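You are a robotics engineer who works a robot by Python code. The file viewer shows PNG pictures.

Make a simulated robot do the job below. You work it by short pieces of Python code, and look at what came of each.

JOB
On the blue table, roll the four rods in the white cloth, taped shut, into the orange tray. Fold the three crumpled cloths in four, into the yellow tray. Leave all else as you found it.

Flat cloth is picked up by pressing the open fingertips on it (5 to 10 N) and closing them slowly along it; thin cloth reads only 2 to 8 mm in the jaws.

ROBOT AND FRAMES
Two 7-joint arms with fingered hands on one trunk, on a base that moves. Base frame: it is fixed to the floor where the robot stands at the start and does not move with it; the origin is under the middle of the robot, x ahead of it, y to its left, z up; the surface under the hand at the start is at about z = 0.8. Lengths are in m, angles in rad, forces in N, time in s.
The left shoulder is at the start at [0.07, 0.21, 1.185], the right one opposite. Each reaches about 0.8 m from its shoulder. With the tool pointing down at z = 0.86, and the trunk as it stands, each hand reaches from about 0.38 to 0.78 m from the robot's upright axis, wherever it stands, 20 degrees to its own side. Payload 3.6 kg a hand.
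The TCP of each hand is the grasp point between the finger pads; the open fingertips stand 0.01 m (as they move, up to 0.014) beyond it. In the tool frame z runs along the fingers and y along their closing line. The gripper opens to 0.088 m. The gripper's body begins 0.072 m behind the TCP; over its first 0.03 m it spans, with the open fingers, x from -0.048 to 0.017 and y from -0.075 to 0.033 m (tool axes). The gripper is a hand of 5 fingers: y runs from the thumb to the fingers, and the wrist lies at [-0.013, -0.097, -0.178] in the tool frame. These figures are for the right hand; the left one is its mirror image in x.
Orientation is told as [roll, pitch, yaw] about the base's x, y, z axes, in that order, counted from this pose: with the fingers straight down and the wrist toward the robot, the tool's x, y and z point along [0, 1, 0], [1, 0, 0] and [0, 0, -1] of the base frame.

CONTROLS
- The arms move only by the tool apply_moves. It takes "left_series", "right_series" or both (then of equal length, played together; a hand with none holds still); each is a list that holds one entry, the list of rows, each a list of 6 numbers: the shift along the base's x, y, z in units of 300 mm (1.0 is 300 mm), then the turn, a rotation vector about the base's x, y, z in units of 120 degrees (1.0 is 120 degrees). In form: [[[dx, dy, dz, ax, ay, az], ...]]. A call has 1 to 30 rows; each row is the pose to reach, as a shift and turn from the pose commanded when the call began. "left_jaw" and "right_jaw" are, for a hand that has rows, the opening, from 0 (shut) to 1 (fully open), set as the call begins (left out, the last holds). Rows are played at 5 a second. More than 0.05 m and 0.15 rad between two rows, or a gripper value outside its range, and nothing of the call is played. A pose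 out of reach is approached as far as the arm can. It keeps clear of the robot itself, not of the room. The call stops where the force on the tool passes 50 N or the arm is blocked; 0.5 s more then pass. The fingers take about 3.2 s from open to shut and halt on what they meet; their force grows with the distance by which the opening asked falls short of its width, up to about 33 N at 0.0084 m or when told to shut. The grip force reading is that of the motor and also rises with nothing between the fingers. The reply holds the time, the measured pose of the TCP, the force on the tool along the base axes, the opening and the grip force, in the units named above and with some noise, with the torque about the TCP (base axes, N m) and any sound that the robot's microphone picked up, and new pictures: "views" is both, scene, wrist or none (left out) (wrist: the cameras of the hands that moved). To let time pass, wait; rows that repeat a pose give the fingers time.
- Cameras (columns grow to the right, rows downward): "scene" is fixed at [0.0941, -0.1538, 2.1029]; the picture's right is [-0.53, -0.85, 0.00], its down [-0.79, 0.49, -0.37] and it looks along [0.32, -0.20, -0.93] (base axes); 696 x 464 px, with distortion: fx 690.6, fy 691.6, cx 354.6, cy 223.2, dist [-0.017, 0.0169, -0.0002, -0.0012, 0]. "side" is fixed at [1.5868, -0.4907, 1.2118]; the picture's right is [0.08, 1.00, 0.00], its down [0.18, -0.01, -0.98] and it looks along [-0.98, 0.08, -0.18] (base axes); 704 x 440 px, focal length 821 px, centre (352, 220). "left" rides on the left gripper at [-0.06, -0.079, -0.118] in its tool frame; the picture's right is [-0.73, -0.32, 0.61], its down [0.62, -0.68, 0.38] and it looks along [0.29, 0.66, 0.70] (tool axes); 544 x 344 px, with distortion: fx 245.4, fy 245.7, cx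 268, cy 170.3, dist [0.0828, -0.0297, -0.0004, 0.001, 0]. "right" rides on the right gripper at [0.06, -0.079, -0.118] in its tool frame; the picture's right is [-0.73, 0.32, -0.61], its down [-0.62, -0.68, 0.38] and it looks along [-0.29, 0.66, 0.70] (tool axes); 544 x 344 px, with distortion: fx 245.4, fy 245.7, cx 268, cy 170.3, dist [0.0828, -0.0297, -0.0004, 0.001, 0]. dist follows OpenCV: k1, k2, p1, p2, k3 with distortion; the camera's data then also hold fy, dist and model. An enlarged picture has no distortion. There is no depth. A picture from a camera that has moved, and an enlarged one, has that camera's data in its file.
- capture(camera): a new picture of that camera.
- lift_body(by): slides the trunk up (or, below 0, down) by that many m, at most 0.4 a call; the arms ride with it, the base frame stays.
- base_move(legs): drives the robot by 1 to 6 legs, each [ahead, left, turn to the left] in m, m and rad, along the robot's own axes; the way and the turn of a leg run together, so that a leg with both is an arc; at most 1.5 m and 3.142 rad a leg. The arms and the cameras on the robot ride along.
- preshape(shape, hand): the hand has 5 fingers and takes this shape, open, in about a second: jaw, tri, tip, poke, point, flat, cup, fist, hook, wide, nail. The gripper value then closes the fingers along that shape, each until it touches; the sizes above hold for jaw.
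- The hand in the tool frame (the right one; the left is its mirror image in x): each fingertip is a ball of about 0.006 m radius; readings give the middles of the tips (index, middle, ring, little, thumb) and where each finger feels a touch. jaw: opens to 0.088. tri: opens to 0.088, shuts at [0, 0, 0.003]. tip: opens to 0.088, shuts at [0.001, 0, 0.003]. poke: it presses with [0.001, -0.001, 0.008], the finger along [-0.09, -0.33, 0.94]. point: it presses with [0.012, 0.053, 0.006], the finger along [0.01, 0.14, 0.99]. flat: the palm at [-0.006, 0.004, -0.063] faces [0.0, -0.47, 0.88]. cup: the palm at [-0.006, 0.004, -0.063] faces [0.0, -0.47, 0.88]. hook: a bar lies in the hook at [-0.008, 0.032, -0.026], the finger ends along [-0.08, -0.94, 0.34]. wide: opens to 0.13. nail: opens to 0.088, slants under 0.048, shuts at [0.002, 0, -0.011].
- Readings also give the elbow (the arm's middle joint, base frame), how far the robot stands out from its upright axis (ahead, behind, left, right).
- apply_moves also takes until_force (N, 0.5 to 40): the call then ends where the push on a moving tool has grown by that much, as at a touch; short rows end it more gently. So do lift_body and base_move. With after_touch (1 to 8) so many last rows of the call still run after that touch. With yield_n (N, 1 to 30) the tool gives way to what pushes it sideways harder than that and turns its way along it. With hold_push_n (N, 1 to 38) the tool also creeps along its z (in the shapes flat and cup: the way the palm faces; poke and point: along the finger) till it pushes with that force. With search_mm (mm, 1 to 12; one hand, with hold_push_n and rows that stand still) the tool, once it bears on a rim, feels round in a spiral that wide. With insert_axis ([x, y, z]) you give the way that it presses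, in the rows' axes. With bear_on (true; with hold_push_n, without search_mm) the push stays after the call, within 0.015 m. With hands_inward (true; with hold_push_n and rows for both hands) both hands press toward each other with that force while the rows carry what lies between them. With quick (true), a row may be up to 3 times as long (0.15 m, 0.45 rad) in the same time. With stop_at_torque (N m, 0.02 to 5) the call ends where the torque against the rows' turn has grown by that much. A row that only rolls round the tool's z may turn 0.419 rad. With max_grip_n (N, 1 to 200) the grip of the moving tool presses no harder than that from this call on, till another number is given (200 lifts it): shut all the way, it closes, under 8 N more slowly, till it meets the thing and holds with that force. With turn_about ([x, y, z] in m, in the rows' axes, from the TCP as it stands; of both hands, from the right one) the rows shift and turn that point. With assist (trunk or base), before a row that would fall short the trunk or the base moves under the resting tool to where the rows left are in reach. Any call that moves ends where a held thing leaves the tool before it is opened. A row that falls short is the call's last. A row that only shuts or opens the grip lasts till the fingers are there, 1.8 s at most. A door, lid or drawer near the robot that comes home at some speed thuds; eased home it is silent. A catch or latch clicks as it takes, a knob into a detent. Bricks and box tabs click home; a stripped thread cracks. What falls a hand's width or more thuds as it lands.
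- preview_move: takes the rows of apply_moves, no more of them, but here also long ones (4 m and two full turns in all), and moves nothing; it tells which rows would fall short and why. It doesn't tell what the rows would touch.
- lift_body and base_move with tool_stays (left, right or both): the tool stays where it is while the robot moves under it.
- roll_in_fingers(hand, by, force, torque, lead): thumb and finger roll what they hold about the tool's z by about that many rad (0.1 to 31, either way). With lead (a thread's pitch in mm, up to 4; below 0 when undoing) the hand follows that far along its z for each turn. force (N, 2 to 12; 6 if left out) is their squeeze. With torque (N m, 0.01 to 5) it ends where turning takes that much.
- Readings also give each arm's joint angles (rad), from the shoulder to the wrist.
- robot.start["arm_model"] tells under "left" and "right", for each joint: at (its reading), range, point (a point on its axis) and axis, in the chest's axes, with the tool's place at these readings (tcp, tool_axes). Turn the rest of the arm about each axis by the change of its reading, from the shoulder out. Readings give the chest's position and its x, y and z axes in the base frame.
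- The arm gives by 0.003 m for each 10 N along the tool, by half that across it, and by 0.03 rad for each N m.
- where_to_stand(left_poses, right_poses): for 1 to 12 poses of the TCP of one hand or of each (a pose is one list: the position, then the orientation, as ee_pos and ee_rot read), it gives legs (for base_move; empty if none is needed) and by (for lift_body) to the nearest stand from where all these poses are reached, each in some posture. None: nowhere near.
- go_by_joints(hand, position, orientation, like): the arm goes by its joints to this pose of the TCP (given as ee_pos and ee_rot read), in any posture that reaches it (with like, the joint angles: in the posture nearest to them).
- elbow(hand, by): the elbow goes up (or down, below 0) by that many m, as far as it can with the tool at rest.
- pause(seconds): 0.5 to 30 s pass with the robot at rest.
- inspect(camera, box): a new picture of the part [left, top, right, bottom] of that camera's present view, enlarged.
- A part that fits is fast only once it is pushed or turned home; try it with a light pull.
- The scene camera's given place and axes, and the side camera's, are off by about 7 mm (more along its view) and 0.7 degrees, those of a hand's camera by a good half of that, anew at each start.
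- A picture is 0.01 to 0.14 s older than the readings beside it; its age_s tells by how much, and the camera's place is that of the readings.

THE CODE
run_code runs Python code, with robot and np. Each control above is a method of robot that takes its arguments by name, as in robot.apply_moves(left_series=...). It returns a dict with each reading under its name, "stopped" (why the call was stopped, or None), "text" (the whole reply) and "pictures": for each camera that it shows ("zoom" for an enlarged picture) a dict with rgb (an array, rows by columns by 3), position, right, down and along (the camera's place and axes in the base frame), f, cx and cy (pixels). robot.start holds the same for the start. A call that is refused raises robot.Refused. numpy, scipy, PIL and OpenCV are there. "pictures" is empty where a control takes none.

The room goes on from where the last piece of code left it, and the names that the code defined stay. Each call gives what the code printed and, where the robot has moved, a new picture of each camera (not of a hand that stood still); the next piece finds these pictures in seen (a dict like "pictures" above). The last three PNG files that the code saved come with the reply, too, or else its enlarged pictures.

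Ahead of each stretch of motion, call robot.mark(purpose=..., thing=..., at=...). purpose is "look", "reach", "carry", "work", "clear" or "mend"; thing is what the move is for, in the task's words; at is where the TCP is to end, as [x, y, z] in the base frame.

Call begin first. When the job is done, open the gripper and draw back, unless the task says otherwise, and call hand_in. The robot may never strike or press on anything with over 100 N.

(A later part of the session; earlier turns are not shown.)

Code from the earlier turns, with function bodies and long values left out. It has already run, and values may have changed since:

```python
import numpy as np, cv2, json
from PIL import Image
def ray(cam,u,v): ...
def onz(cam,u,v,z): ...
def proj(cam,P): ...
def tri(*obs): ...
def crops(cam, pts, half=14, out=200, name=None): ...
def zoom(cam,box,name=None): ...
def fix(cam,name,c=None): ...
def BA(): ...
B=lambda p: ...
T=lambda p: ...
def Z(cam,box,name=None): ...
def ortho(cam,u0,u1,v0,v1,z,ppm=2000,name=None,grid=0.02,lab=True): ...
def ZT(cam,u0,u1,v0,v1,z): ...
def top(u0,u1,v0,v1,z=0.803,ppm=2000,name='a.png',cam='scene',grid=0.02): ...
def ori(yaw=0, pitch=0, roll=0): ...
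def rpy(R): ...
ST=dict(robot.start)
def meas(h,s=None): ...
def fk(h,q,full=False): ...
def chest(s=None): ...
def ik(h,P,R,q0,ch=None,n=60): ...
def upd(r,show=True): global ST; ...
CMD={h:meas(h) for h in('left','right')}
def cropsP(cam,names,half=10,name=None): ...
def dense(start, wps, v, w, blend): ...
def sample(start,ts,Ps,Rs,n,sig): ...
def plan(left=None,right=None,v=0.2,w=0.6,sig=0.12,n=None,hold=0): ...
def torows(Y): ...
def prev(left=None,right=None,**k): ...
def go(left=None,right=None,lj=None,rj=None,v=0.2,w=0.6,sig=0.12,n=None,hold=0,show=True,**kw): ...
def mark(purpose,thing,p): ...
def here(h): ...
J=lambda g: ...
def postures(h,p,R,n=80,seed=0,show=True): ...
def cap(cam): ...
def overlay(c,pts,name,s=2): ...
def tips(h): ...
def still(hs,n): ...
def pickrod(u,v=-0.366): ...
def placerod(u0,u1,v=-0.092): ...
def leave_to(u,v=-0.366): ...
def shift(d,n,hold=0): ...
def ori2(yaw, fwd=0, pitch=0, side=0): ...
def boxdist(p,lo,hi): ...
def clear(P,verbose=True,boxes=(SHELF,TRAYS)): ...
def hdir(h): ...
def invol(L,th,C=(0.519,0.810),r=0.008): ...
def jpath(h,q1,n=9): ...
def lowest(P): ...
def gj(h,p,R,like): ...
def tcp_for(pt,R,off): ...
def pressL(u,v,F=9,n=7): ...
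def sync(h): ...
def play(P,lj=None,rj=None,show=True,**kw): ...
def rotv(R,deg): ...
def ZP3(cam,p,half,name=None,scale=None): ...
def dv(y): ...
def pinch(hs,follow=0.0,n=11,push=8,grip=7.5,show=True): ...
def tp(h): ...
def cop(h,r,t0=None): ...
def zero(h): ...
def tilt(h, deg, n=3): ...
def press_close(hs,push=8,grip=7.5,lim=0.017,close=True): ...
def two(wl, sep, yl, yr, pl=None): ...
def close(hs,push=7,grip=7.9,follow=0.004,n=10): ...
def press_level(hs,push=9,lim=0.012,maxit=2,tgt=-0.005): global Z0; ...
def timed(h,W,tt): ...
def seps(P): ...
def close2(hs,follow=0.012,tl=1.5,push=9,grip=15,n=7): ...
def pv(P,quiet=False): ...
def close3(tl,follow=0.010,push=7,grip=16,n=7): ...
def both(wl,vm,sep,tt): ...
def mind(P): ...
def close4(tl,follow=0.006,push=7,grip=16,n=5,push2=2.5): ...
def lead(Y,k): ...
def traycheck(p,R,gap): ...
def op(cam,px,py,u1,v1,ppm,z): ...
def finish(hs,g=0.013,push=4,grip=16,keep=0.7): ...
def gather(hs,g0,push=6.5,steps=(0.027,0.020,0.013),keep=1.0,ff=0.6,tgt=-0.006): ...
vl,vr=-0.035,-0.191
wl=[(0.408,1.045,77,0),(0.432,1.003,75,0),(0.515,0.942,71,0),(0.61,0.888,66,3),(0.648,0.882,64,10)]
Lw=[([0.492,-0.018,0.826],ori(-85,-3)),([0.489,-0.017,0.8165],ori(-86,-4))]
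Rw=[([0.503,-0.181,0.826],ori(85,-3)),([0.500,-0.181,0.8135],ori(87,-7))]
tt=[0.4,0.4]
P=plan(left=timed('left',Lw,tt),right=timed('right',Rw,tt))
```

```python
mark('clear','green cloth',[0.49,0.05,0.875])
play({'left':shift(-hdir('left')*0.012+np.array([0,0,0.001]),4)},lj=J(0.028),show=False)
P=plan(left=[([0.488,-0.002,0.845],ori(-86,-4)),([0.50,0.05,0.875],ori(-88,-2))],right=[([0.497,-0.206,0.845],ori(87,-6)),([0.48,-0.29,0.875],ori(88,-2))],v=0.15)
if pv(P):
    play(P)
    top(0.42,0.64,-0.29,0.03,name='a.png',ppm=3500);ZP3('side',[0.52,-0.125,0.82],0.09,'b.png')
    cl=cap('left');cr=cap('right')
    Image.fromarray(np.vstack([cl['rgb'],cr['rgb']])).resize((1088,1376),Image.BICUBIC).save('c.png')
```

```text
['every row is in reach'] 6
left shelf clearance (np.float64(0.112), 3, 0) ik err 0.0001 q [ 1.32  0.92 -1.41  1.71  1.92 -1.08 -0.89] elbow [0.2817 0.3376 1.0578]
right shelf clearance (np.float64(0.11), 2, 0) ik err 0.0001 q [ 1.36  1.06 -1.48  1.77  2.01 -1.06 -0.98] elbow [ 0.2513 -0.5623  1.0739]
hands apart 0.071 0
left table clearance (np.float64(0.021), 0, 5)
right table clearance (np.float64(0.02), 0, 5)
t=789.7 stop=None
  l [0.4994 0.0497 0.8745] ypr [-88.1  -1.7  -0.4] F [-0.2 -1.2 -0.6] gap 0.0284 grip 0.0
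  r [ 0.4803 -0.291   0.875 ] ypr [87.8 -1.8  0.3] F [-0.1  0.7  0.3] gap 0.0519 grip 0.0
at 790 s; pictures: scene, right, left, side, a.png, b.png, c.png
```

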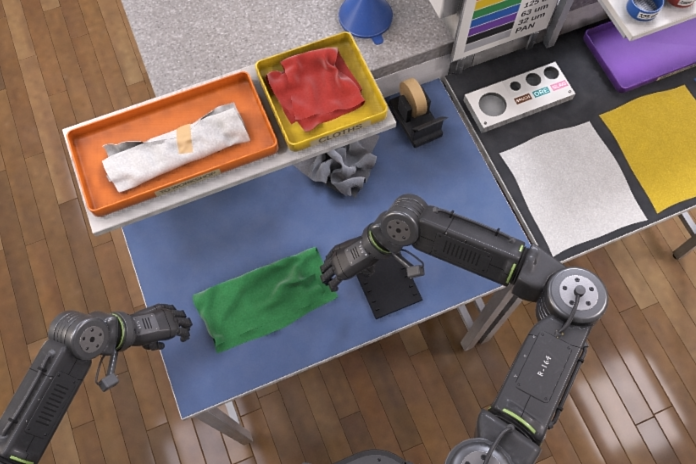

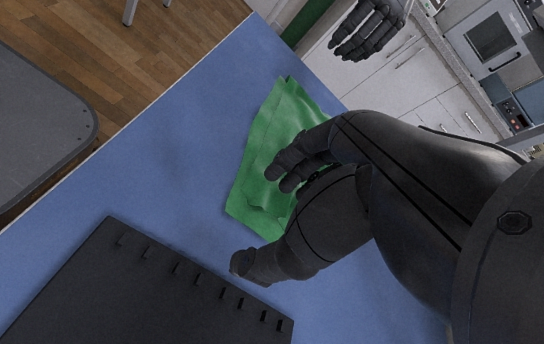

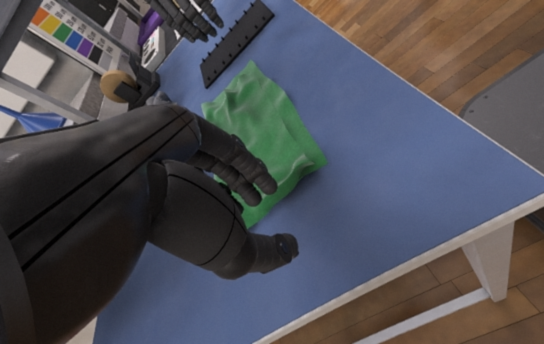

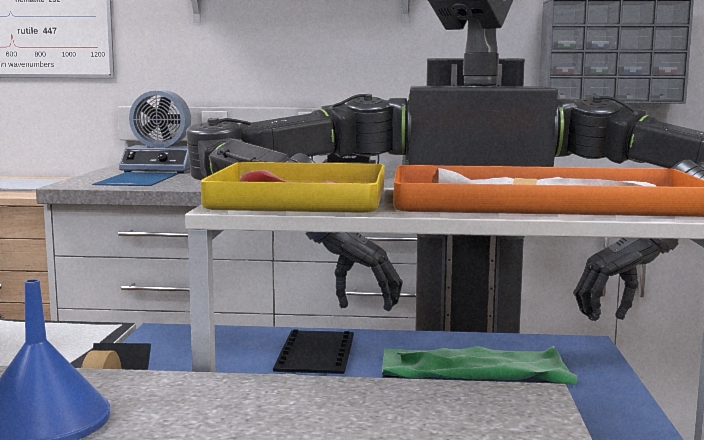

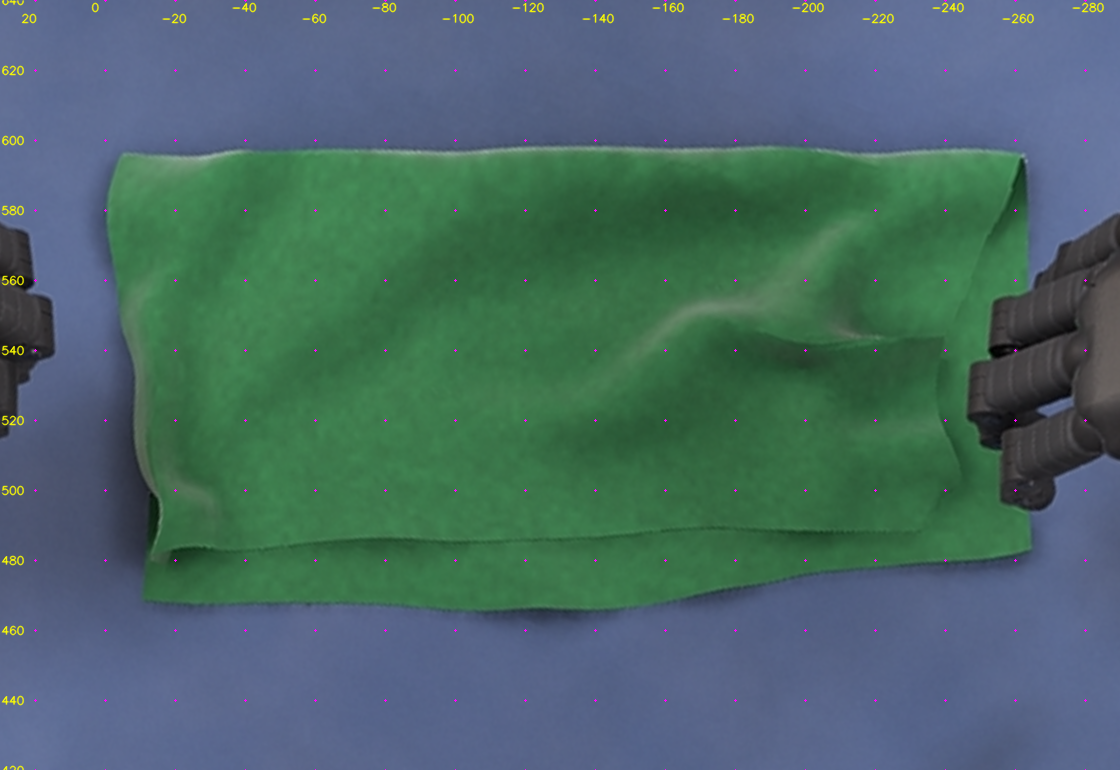

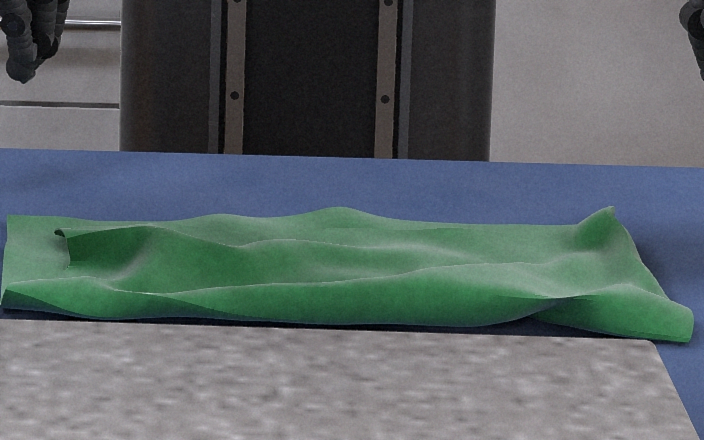

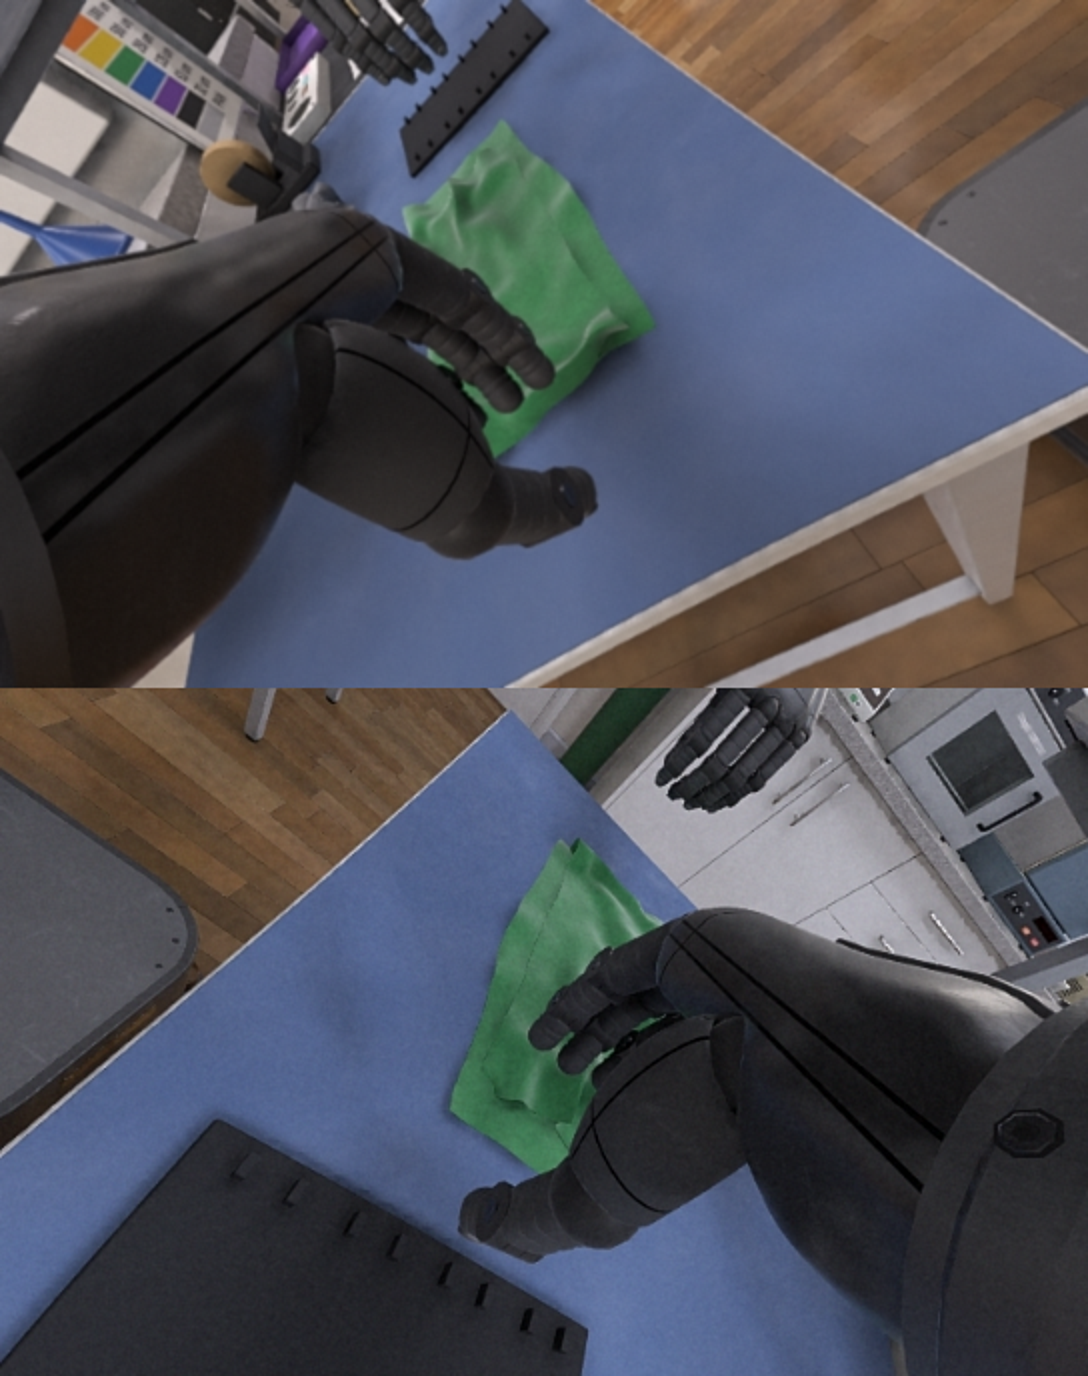

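```python
vf,vn=-0.1335,-0.1375
Lw=[([0.56,-0.03,0.875],ori(-89,-1)),([0.575,vf+0.01,0.85],ori(-90,-0.5)),([0.575,vf,0.832],ori(-90,-0.5))]
Rw=[([0.472,-0.21,0.872],ori(90,-1)),([0.471,vn-0.01,0.85],ori(93,-0.5)),([0.471,vn,0.828],ori(93,-0.5))]
P=plan(left=Lw,right=Rw,v=0.15)
print(mind(P))
if pv(P) and min(mind(P))>0.01:
    mark('reach','green cloth',[0.471,vn,0.812]);play(P,lj=J(0.044),rj=J(0.052))
    cl=cap('left');cr=cap('right')
    a=ortho(cl,0.55,0.63,-0.195,-0.075,0.808,6000,None,0.01);b=ortho(cr,0.43,0.51,-0.195,-0.075,0.802,6000,None,0.01)
    Image.fromarray(np.vstack([a,b])).save('a.png')
    print(tp('left'),tp('right'))
```

```text
[0.228 0.197 0.154 0.113 0.075 0.045 0.04  0.032 0.033 0.033]
['every row is in reach'] 10
left shelf clearance (np.float64(0.025), 7, 0) ik err 0.0002 q [ 1.32  0.26 -1.46  1.12  1.82 -1.04 -0.87] elbow [0.3738 0.1632 1.0341]
right shelf clearance (np.float64(0.118), 0, 0) ik err 0.0 q [ 1.35  0.67 -1.59  1.75  1.77 -0.9  -0.7 ] elbow [ 0.3309 -0.4777  1.0488]
hands apart 0.032 8
left table clearance (np.float64(0.027), 9, 5)
right table clearance (np.float64(0.023), 9, 5)
t=792.2 stop=None
  l [ 0.5741 -0.1344  0.8312] ypr [-89.8  -0.1  -0.7] F [-0.5 -0.7  0.3] gap 0.0423 grip 0.1
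  r [ 0.4716 -0.1373  0.828 ] ypr [92.8 -0.5  0.2] F [ 0.  -0.1  0.6] gap 0.0519 grip 0.0
[[ 0.5695 -0.1622  0.828 ]
 [ 0.5835 -0.1625  0.8282]
 [ 0.597  -0.1621  0.8309]
 [ 0.6104 -0.1638  0.8406]
 [ 0.5742 -0.1061  0.8282]] [[ 0.4649 -0.1055  0.825 ]
 [ 0.4799 -0.1045  0.8244]
 [ 0.493  -0.1037  0.8284]
 [ 0.5061 -0.102   0.8381]
 [ 0.4738 -0.1706  0.8255]]
at 792 s; pictures: scene, right, left, side, a.png
```

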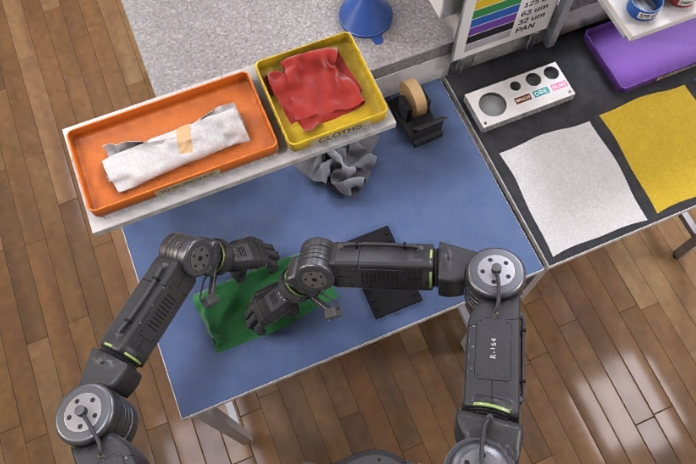

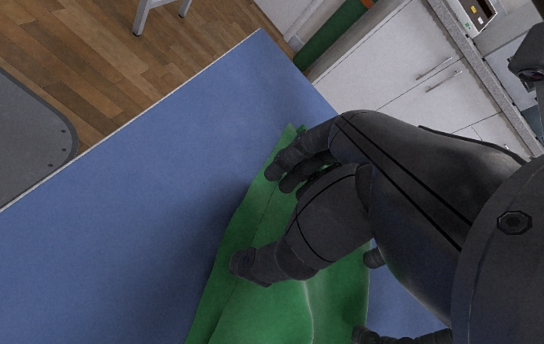

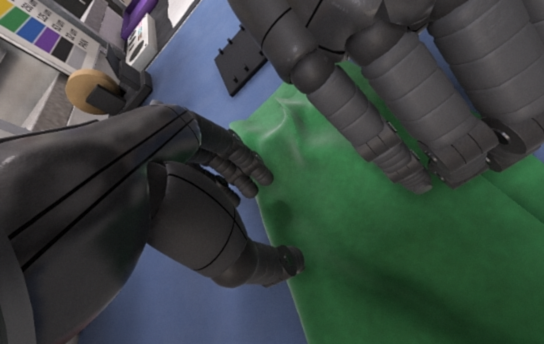

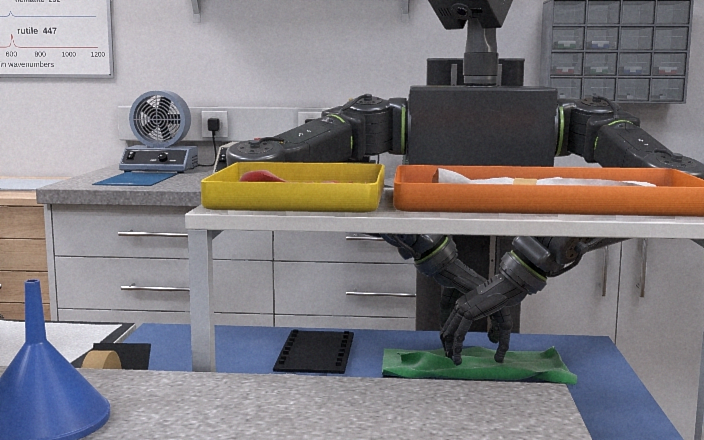

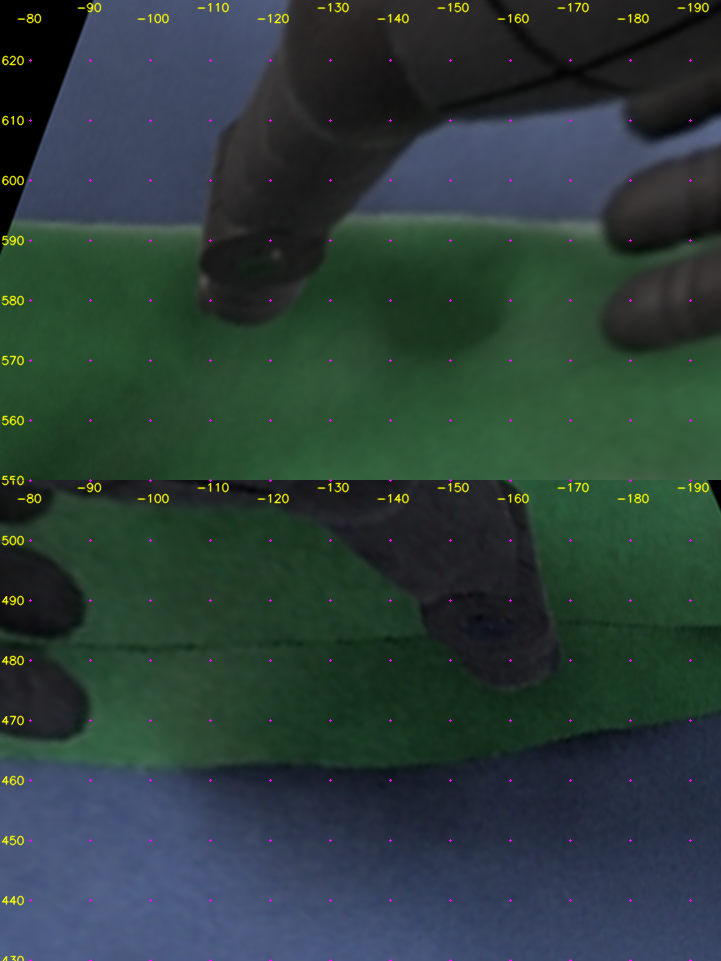

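```python
go(right=[([0.4712,vn,0.8116],ori(94,-0.7))],v=0.05,sig=0.08,show=False)
r=press_level(['right'],push=6.5,lim=0.016,maxit=1,tgt=-0.005);print(tp('right'))
mark('work','green cloth',here('right'))
r=play(still(['right'],3),rj=J(0.024),hold_push_n=6,show=False);print(tp('right'))
r=play(still(['right'],2),rj=0,hold_push_n=3,max_grip_n=16);print(ST['right_fingertips'])
top(0.42,0.64,-0.29,0.03,name='a.png',ppm=3500);ZP3('right',here('right'),0.04,'b.png');ZP3('left',[0.55,-0.135,0.81],0.06,'c.png');
```

```text
cop {'right': (array([-0.0003, -0.0049]), np.float64(-6.2))} [None]
[[ 0.4646 -0.1053  0.8073]
 [ 0.478  -0.1047  0.8075]
 [ 0.4927 -0.1031  0.8108]
 [ 0.5058 -0.1012  0.8205]
 [ 0.4736 -0.1709  0.8075]]
[[ 0.4666 -0.1318  0.808 ]
 [ 0.4809 -0.1267  0.8074]
 [ 0.4955 -0.13    0.8098]
 [ 0.5079 -0.128   0.8199]
 [ 0.4718 -0.1474  0.8088]]
t=797.4 stop=None
  l [ 0.5745 -0.1341  0.8316] ypr [-89.8  -0.1  -0.7] F [-0.  -0.6  0.6] gap 0.0423 grip 0.1
  r [ 0.4719 -0.1365  0.8104] ypr [93.7 -0.7  0.2] F [2.4 1.7 4.9] gap 0.0022 grip 15.4
[[0.0028, 0.0028, 0.003], [-0.0094, 0.0044, 0.0025], [-0.0227, -0.0015, 0.0007], [-0.0355, 0.0013, -0.0106], [-0.0013, -0.0077, 0.0008]]
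at 798 s; pictures: scene, right, side, a.png, b.png, c.png
```

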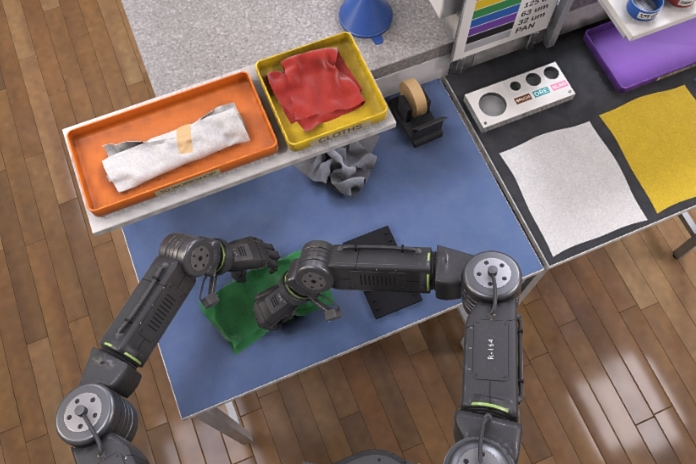

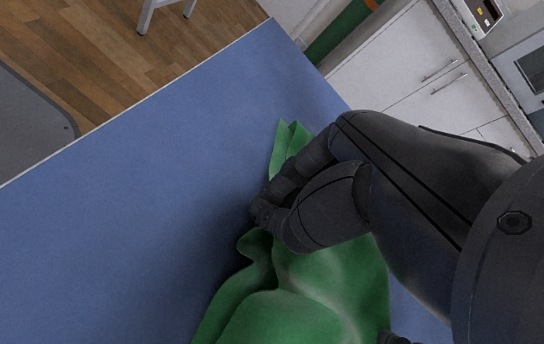

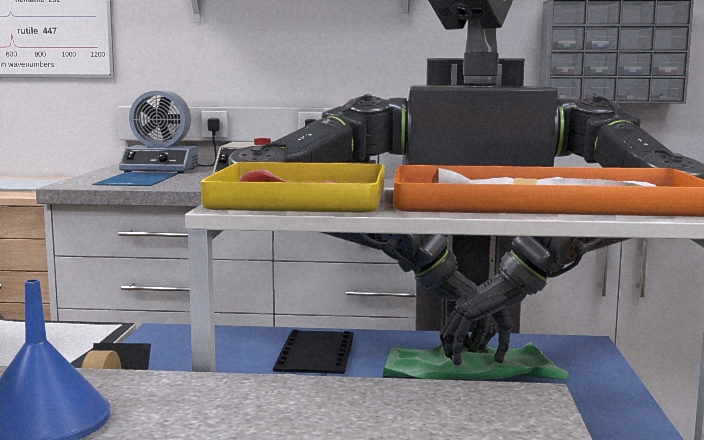

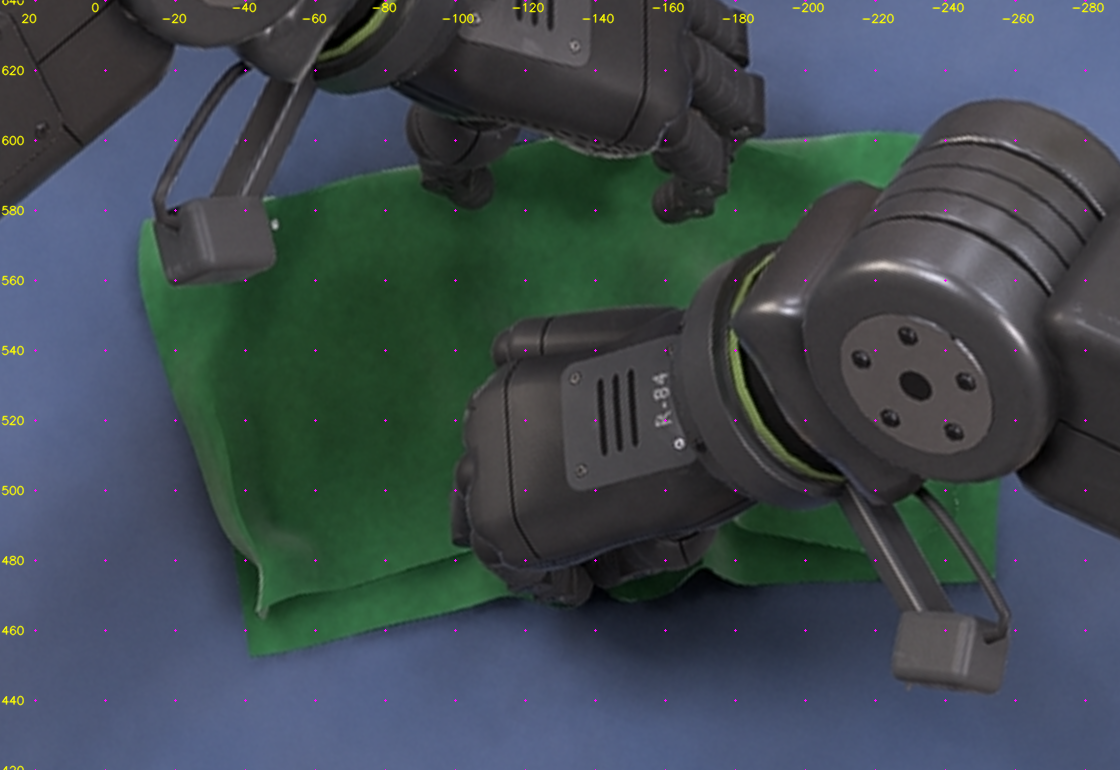

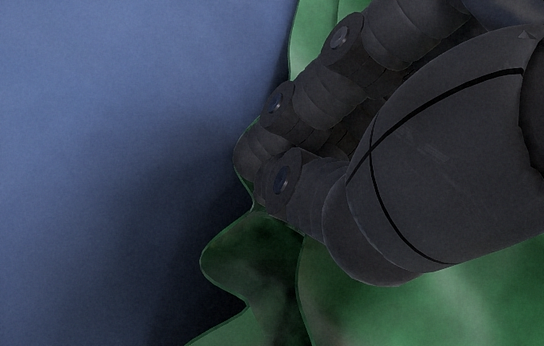

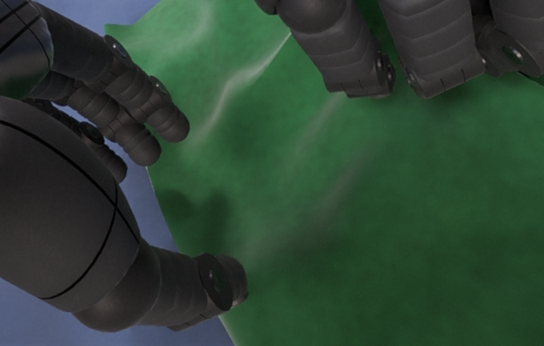

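```python
P=plan(left=[([0.573,-0.130,0.822],ori(-88,-0.5)),([0.573,-0.130,0.8122],ori(-88,-0.5))],right=[(here('right')+[0,0,0.002],CMD['right'][1])],v=0.05,sig=0.08);print(mind(P))
play(P,show=False)
r=press_level(['left'],push=5.5,lim=0.016,maxit=1,tgt=-0.004);print(tp('left'))
ZP3('left',[0.573,-0.13,0.81],0.04,'a.png')
r=play(still(['left'],3),lj=J(0.022),hold_push_n=5,show=False);print(tp('left'))
ZP3('left',[0.573,-0.13,0.81],0.04,'b.png');ZP3('side',[0.57,-0.13,0.82],0.05,'c.png');
```

```text
[0.029 0.029 0.031 0.031]
   ['stopped in row 3 (right hand): the held thing left the tool; the commanded pose is now the measured one']
cop {'left': (array([-0.0897, -0.0438]), np.float64(-0.6))} [None]
cop {'left': (array([ 0.0081, -0.0024]), np.float64(-5.0))} [None]
[[ 0.5698 -0.1582  0.8078]
 [ 0.5838 -0.1581  0.808 ]
 [ 0.5973 -0.1574  0.8106]
 [ 0.6108 -0.1588  0.8202]
 [ 0.573  -0.1013  0.8084]]
[[ 0.5684 -0.1416  0.8067]
 [ 0.583  -0.1435  0.8074]
 [ 0.5969 -0.1384  0.8088]
 [ 0.6098 -0.1395  0.8199]
 [ 0.5728 -0.1202  0.8077]]
at 803 s; pictures: scene, left, side, a.png, b.png, c.png
```

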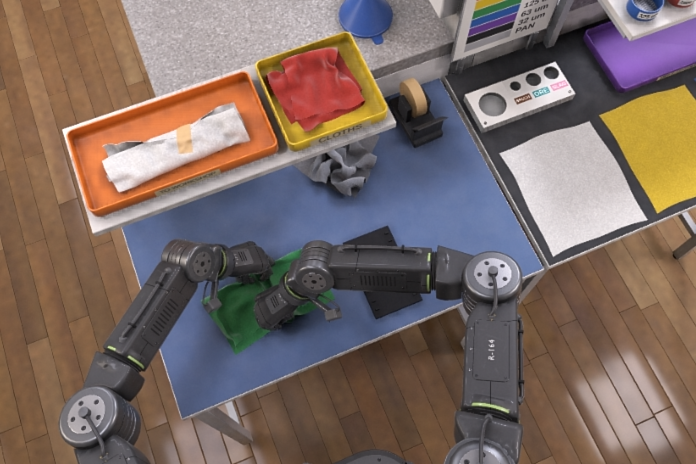

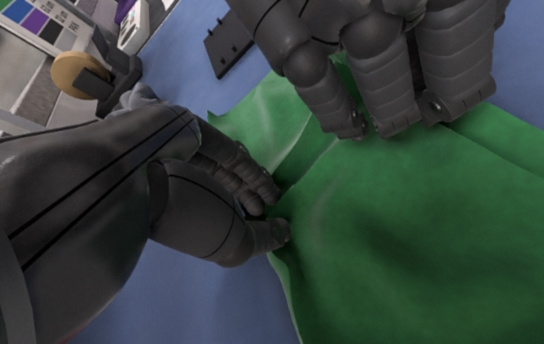

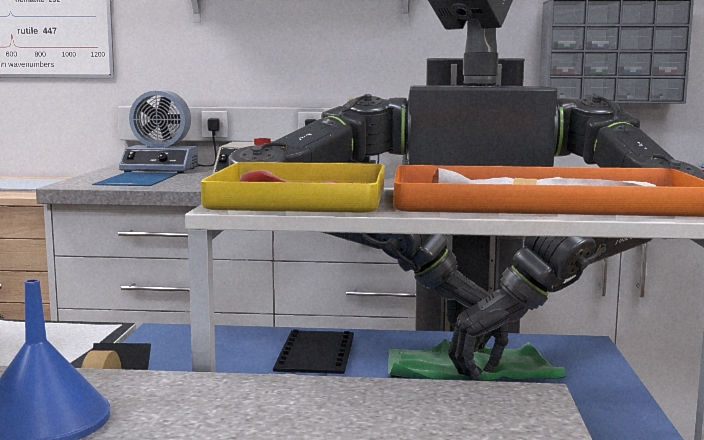

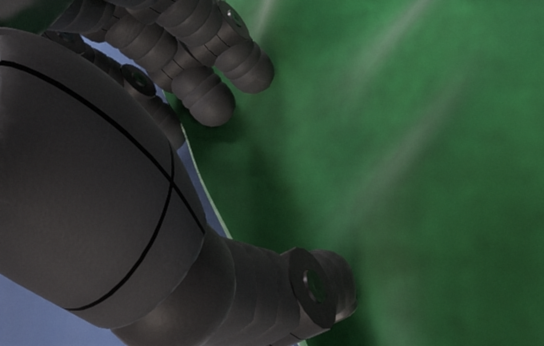

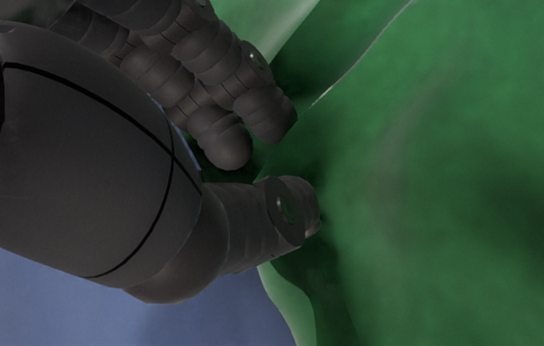

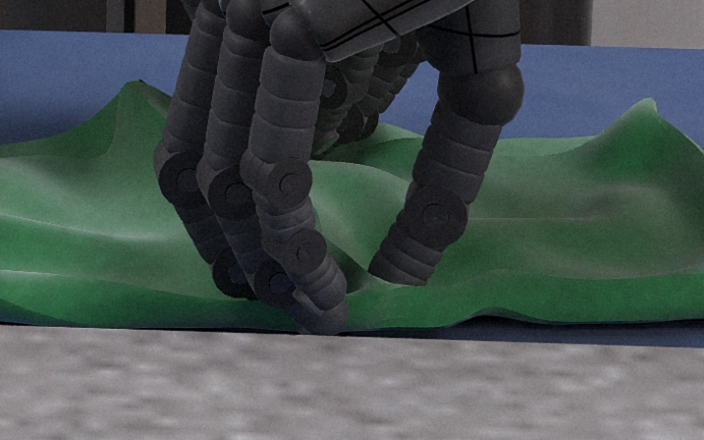

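```python
upd(ST);print(ST['right_fingertips'],ST['left_fingertips'])
top(0.42,0.64,-0.29,0.03,name='a.png',ppm=3500);ZP3('right',here('right'),0.04,'b.png');ZP3('right',[0.565,-0.135,0.81],0.04,'c.png');
```

```text
t=803.0 stop=None
  l [ 0.5735 -0.1308  0.8102] ypr [-88.3   0.5  -0.9] F [-0.8 -0.4  6.8] gap 0.0141 grip 1.0
  r [ 0.4714 -0.1371  0.8107] ypr [93.7 -0.6  0.2] F [-0.1  0.9  0.5] gap 0.0000 grip 16.2
[[0.0037, 0.0013, 0.0029], [-0.01, 0.0005, 0.0027], [-0.0222, -0.0012, 0.0005], [-0.0355, 0.0003, -0.0098], [-0.0019, -0.0016, -0.0016]] [[-0.0054, 0.0106, 0.0035], [0.0091, 0.013, 0.0025], [0.0232, 0.0083, 0.001], [0.0358, 0.0097, -0.0104], [-0.0004, -0.0106, 0.0026]]
at 803 s; pictures: a.png, b.png, c.png
```

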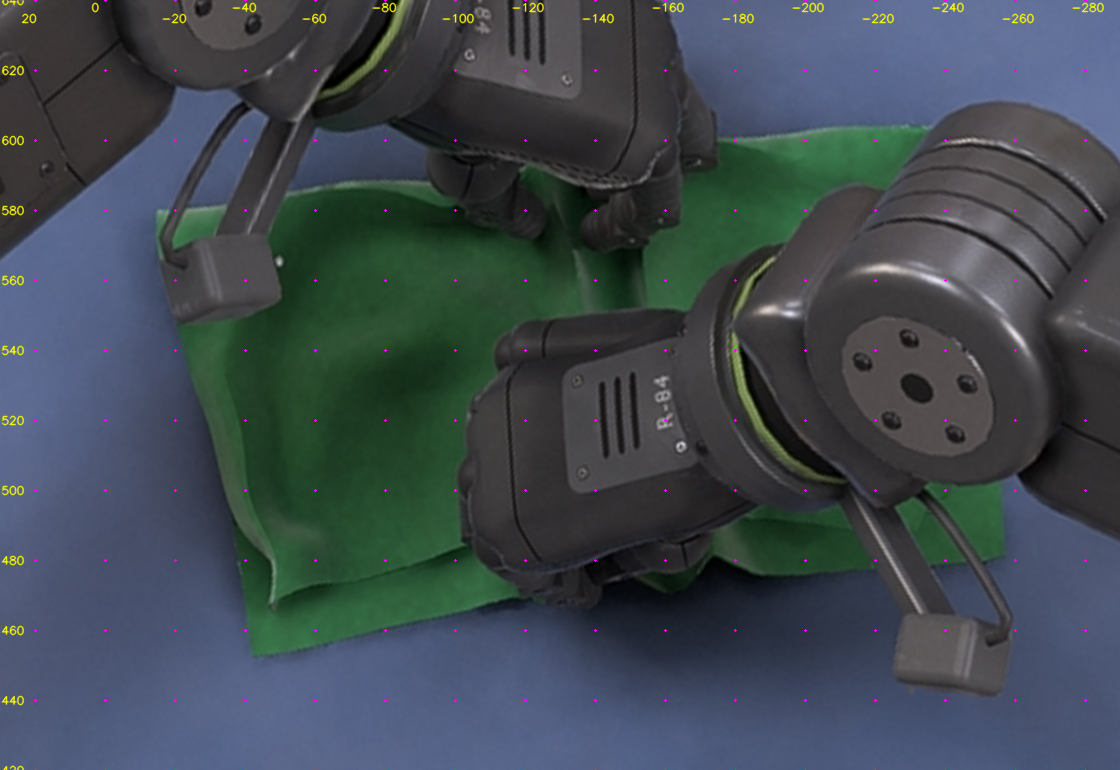

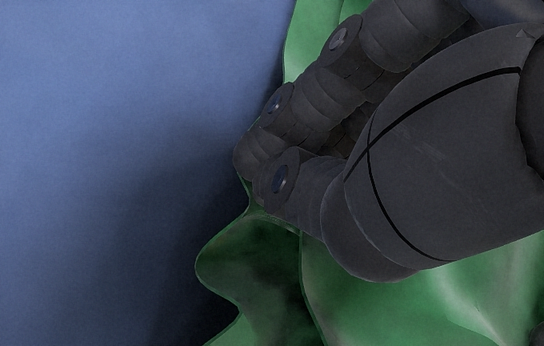

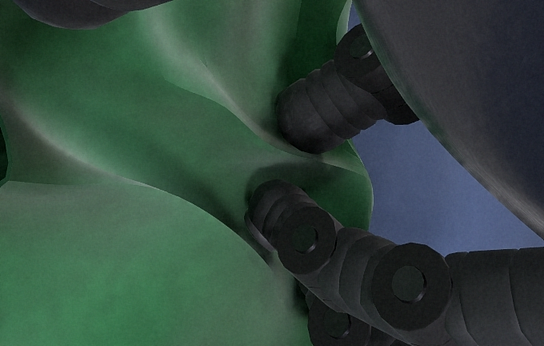

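```python
r=play(still(['left'],2),lj=0,hold_push_n=3.5,max_grip_n=16);print(ST['left_fingertips'])
P={'left':shift(np.array([0,0,0.020]),3,1),'right':shift(np.array([0,0,0.018]),3,1)}
r=play(P);print(ST['left_fingertips'],ST['right_fingertips'])
top(0.42,0.64,-0.29,0.03,name='a.png',ppm=3500);ZP3('right',here('right')+[0,0,-0.01],0.04,'b.png');ZP3('side',[0.55,-0.135,0.82],0.07,'c.png');
```

```text
t=804.3 stop=None
  l [ 0.5733 -0.1309  0.8104] ypr [-88.2   0.6  -1. ] F [-0.6 -0.3  3. ] gap 0.0088 grip 16.0
  r [ 0.4715 -0.1371  0.8107] ypr [93.7 -0.5  0.2] F [-0.1  0.8  0.4] gap 0.0000 grip 16.1
[[-0.0054, 0.0076, 0.0025], [0.0097, 0.0111, 0.0027], [0.0231, 0.0066, -0.0001], [0.0365, 0.0077, -0.0102], [-0.0018, -0.0028, -0.0011]]
t=805.8 stop=None
  l [ 0.5736 -0.1296  0.8287] ypr [-88.2   0.7  -1. ] F [ 0.  -0.7 -1. ] gap 0.0049 grip 16.0
  r [ 0.4719 -0.1374  0.8285] ypr [93.7 -0.5  0.2] F [-0.2  0.7 -0.4] gap 0.0000 grip 3.0
[[-0.0052, 0.0078, 0.0032], [0.0101, 0.008, 0.0017], [0.0234, 0.004, 0.0002], [0.0363, 0.0053, -0.0095], [-0.0018, -0.0028, -0.0011]] [[0.0061, 0.0021, 0.0025], [-0.0099, 0.0013, 0.0031], [-0.0228, 0.0036, -0.0005], [-0.0358, 0.0046, -0.01], [-0.0012, -0.0035, -0.0002]]
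at 806 s; pictures: scene, right, left, side, a.png, b.png, c.png
```

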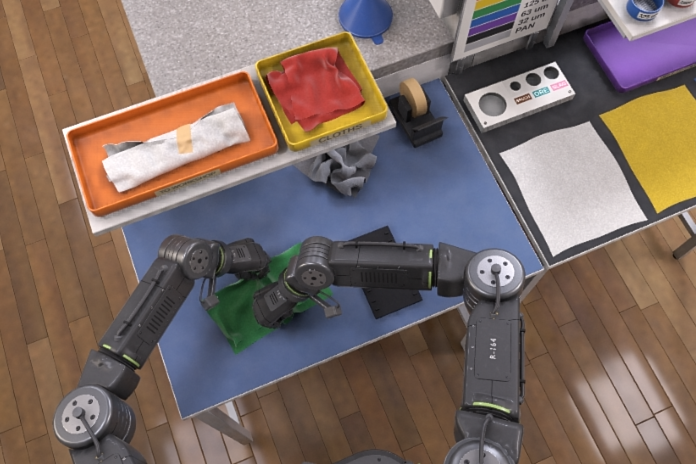

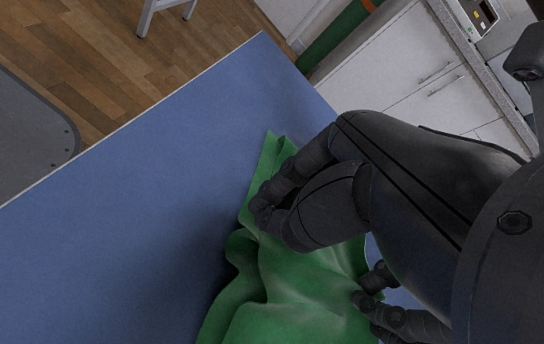

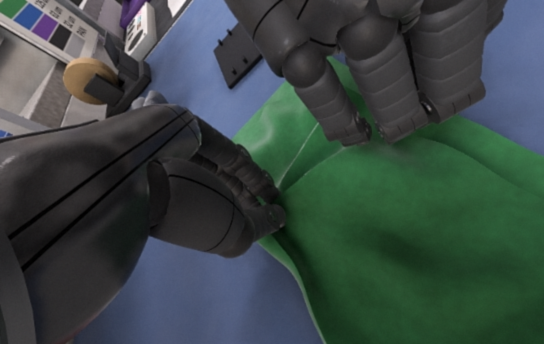

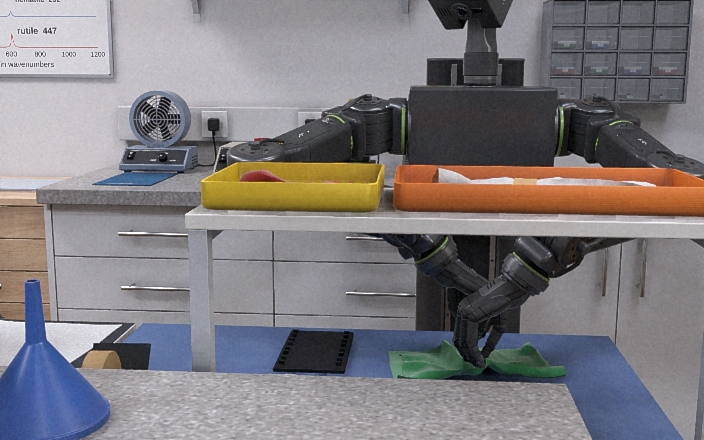

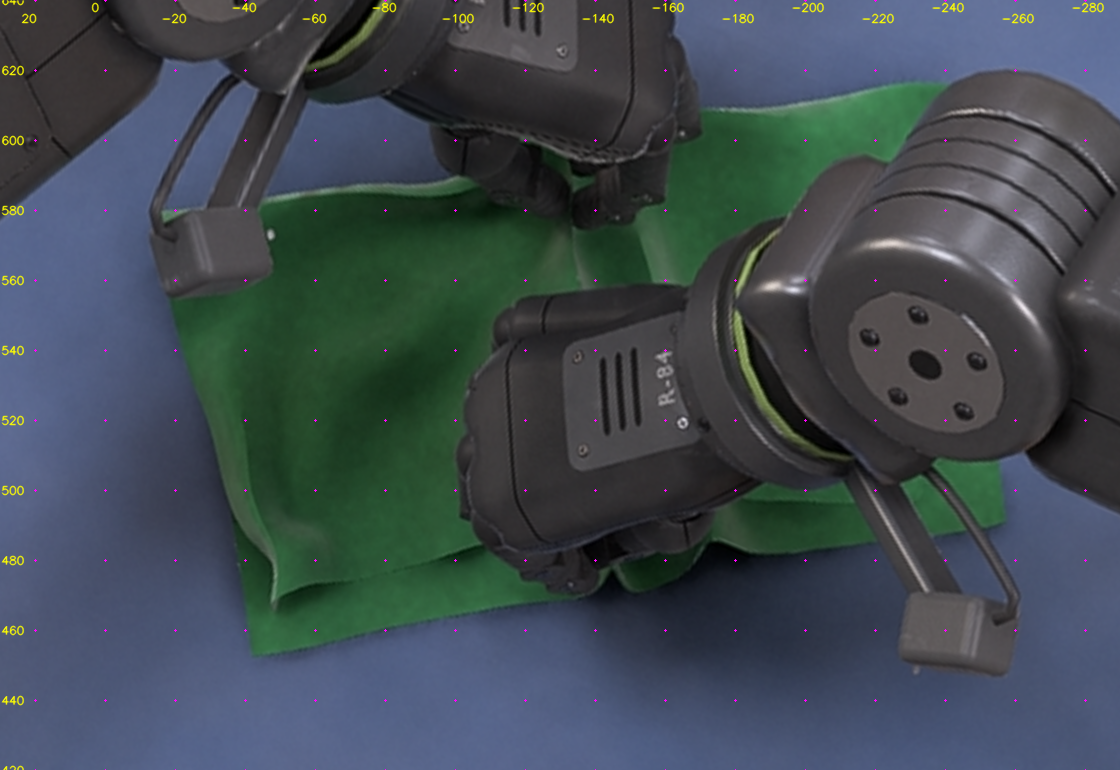

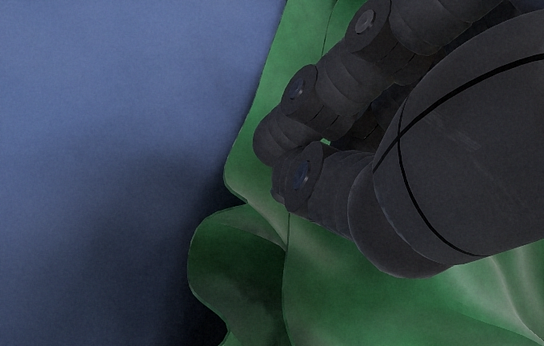

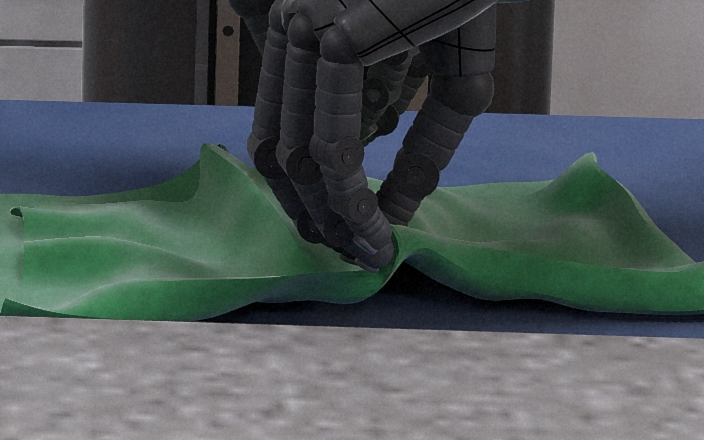

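```python
mark('mend','green cloth',[0.474,-0.147,0.8116])
go(right=[([0.474,-0.147,0.829],ori(95,-0.5))],rj=J(0.020),n=4,show=False);print(tp('right'))
cr=cap('right');ortho(cr,0.44,0.52,-0.205,-0.095,0.802,7000,'a.png',0.01)
c1=ZP3('right',[0.474,-0.15,0.808],0.035,'b.png');c2=ZP3('scene',[0.474,-0.15,0.808],0.035,'c.png')
```

```text
[[ 0.4672 -0.1319  0.8251]
 [ 0.4819 -0.1311  0.8264]
 [ 0.4954 -0.1285  0.8287]
 [ 0.5079 -0.127   0.839 ]
 [ 0.4751 -0.1644  0.8257]]
at 807 s; pictures: scene, right, side, a.png, b.png, c.png
```

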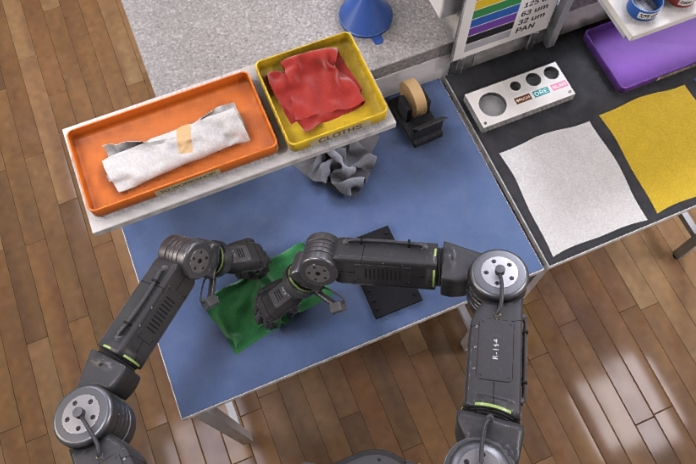

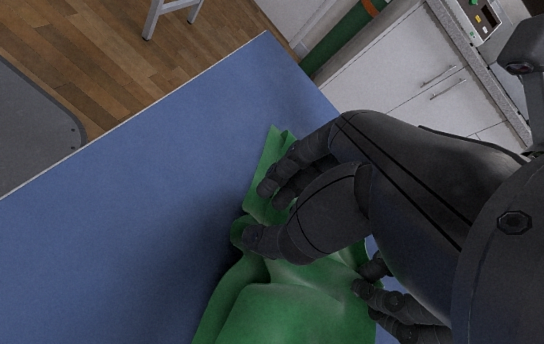

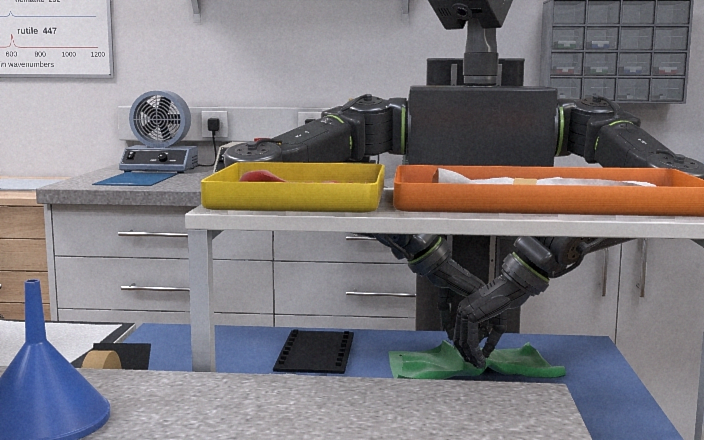

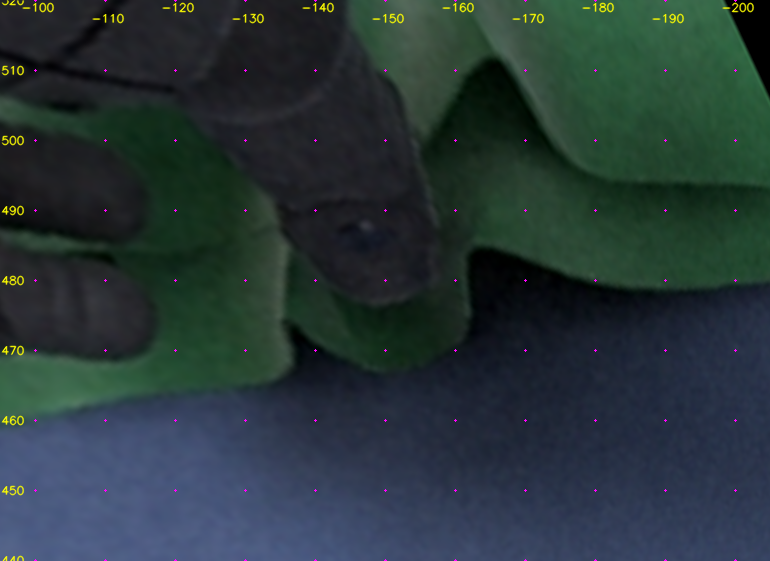

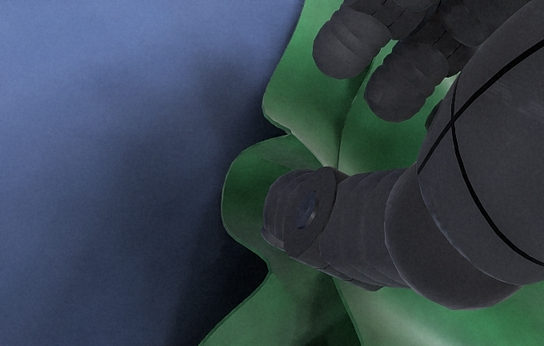

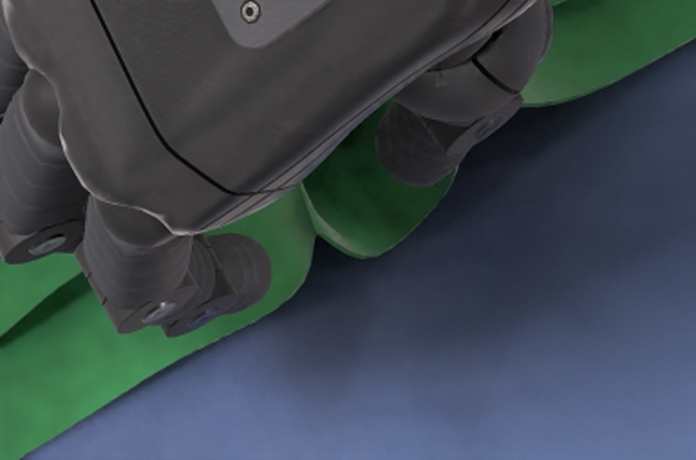

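```python
pn=np.array([0.4755,-0.1425,0.8114])
go(right=[(pn+[0,0,0.009],ori(94,-1.5)),(pn,ori(94,-1.5))],v=0.05,sig=0.08,show=False)
r=press_level(['right'],push=3.5,lim=1,maxit=0);print(tp('right'))
mark('work','green cloth',pn)
r=play({'right':shift(-hdir('right')*0.003,2,1)},rj=0,hold_push_n=3,max_grip_n=16);print(ST['right_fingertips'])
ZP3('right',here('right'),0.035,'a.png')
r=play({'right':shift(np.array([0,0,0.018]),3,1)});print(ST['right_fingertips'])
ZP3('right',here('right'),0.035,'b.png');top(0.42,0.64,-0.29,0.03,name='c.png',ppm=3500);
```

```text
cop {'right': (array([ 0.0008, -0.0224]), np.float64(-3.0))} [None]
[[ 0.4689 -0.1274  0.8074]
 [ 0.4836 -0.1269  0.8088]
 [ 0.4972 -0.1244  0.8112]
 [ 0.5097 -0.1232  0.8215]
 [ 0.4764 -0.16    0.8078]]
t=810.1 stop=None
  l [ 0.5736 -0.1295  0.8288] ypr [-88.2   0.7  -1. ] F [-0.2 -0.3 -0.8] gap 0.0034 grip 16.0
  r [ 0.4752 -0.145   0.812 ] ypr [93.8 -1.1  0.2] F [-0.3  1.   2.4] gap 0.0000 grip 13.3
[[0.0062, 0.002, 0.0023], [-0.0106, 0.0034, 0.0044], [-0.0231, -0.0005, -0.0002], [-0.0358, -0.0001, -0.0117], [-0.0007, -0.0101, 0.0036]]
t=811.5 stop=None
  l [ 0.5738 -0.1298  0.8287] ypr [-88.2   0.7  -1. ] F [-0.1 -0.3 -1. ] gap 0.0034 grip 16.0
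  r [ 0.4757 -0.1455  0.8287] ypr [93.7 -1.1  0.2] F [-0.4  0.5 -0.3] gap 0.0000 grip 15.8
[[0.006, 0.0028, 0.0038], [-0.0101, 0.0051, 0.0037], [-0.0231, -0.0005, -0.0002], [-0.0358, -0.0001, -0.0117], [0.0006, -0.0075, 0.0031]]
at 811 s; pictures: scene, right, side, a.png, b.png, c.png
```

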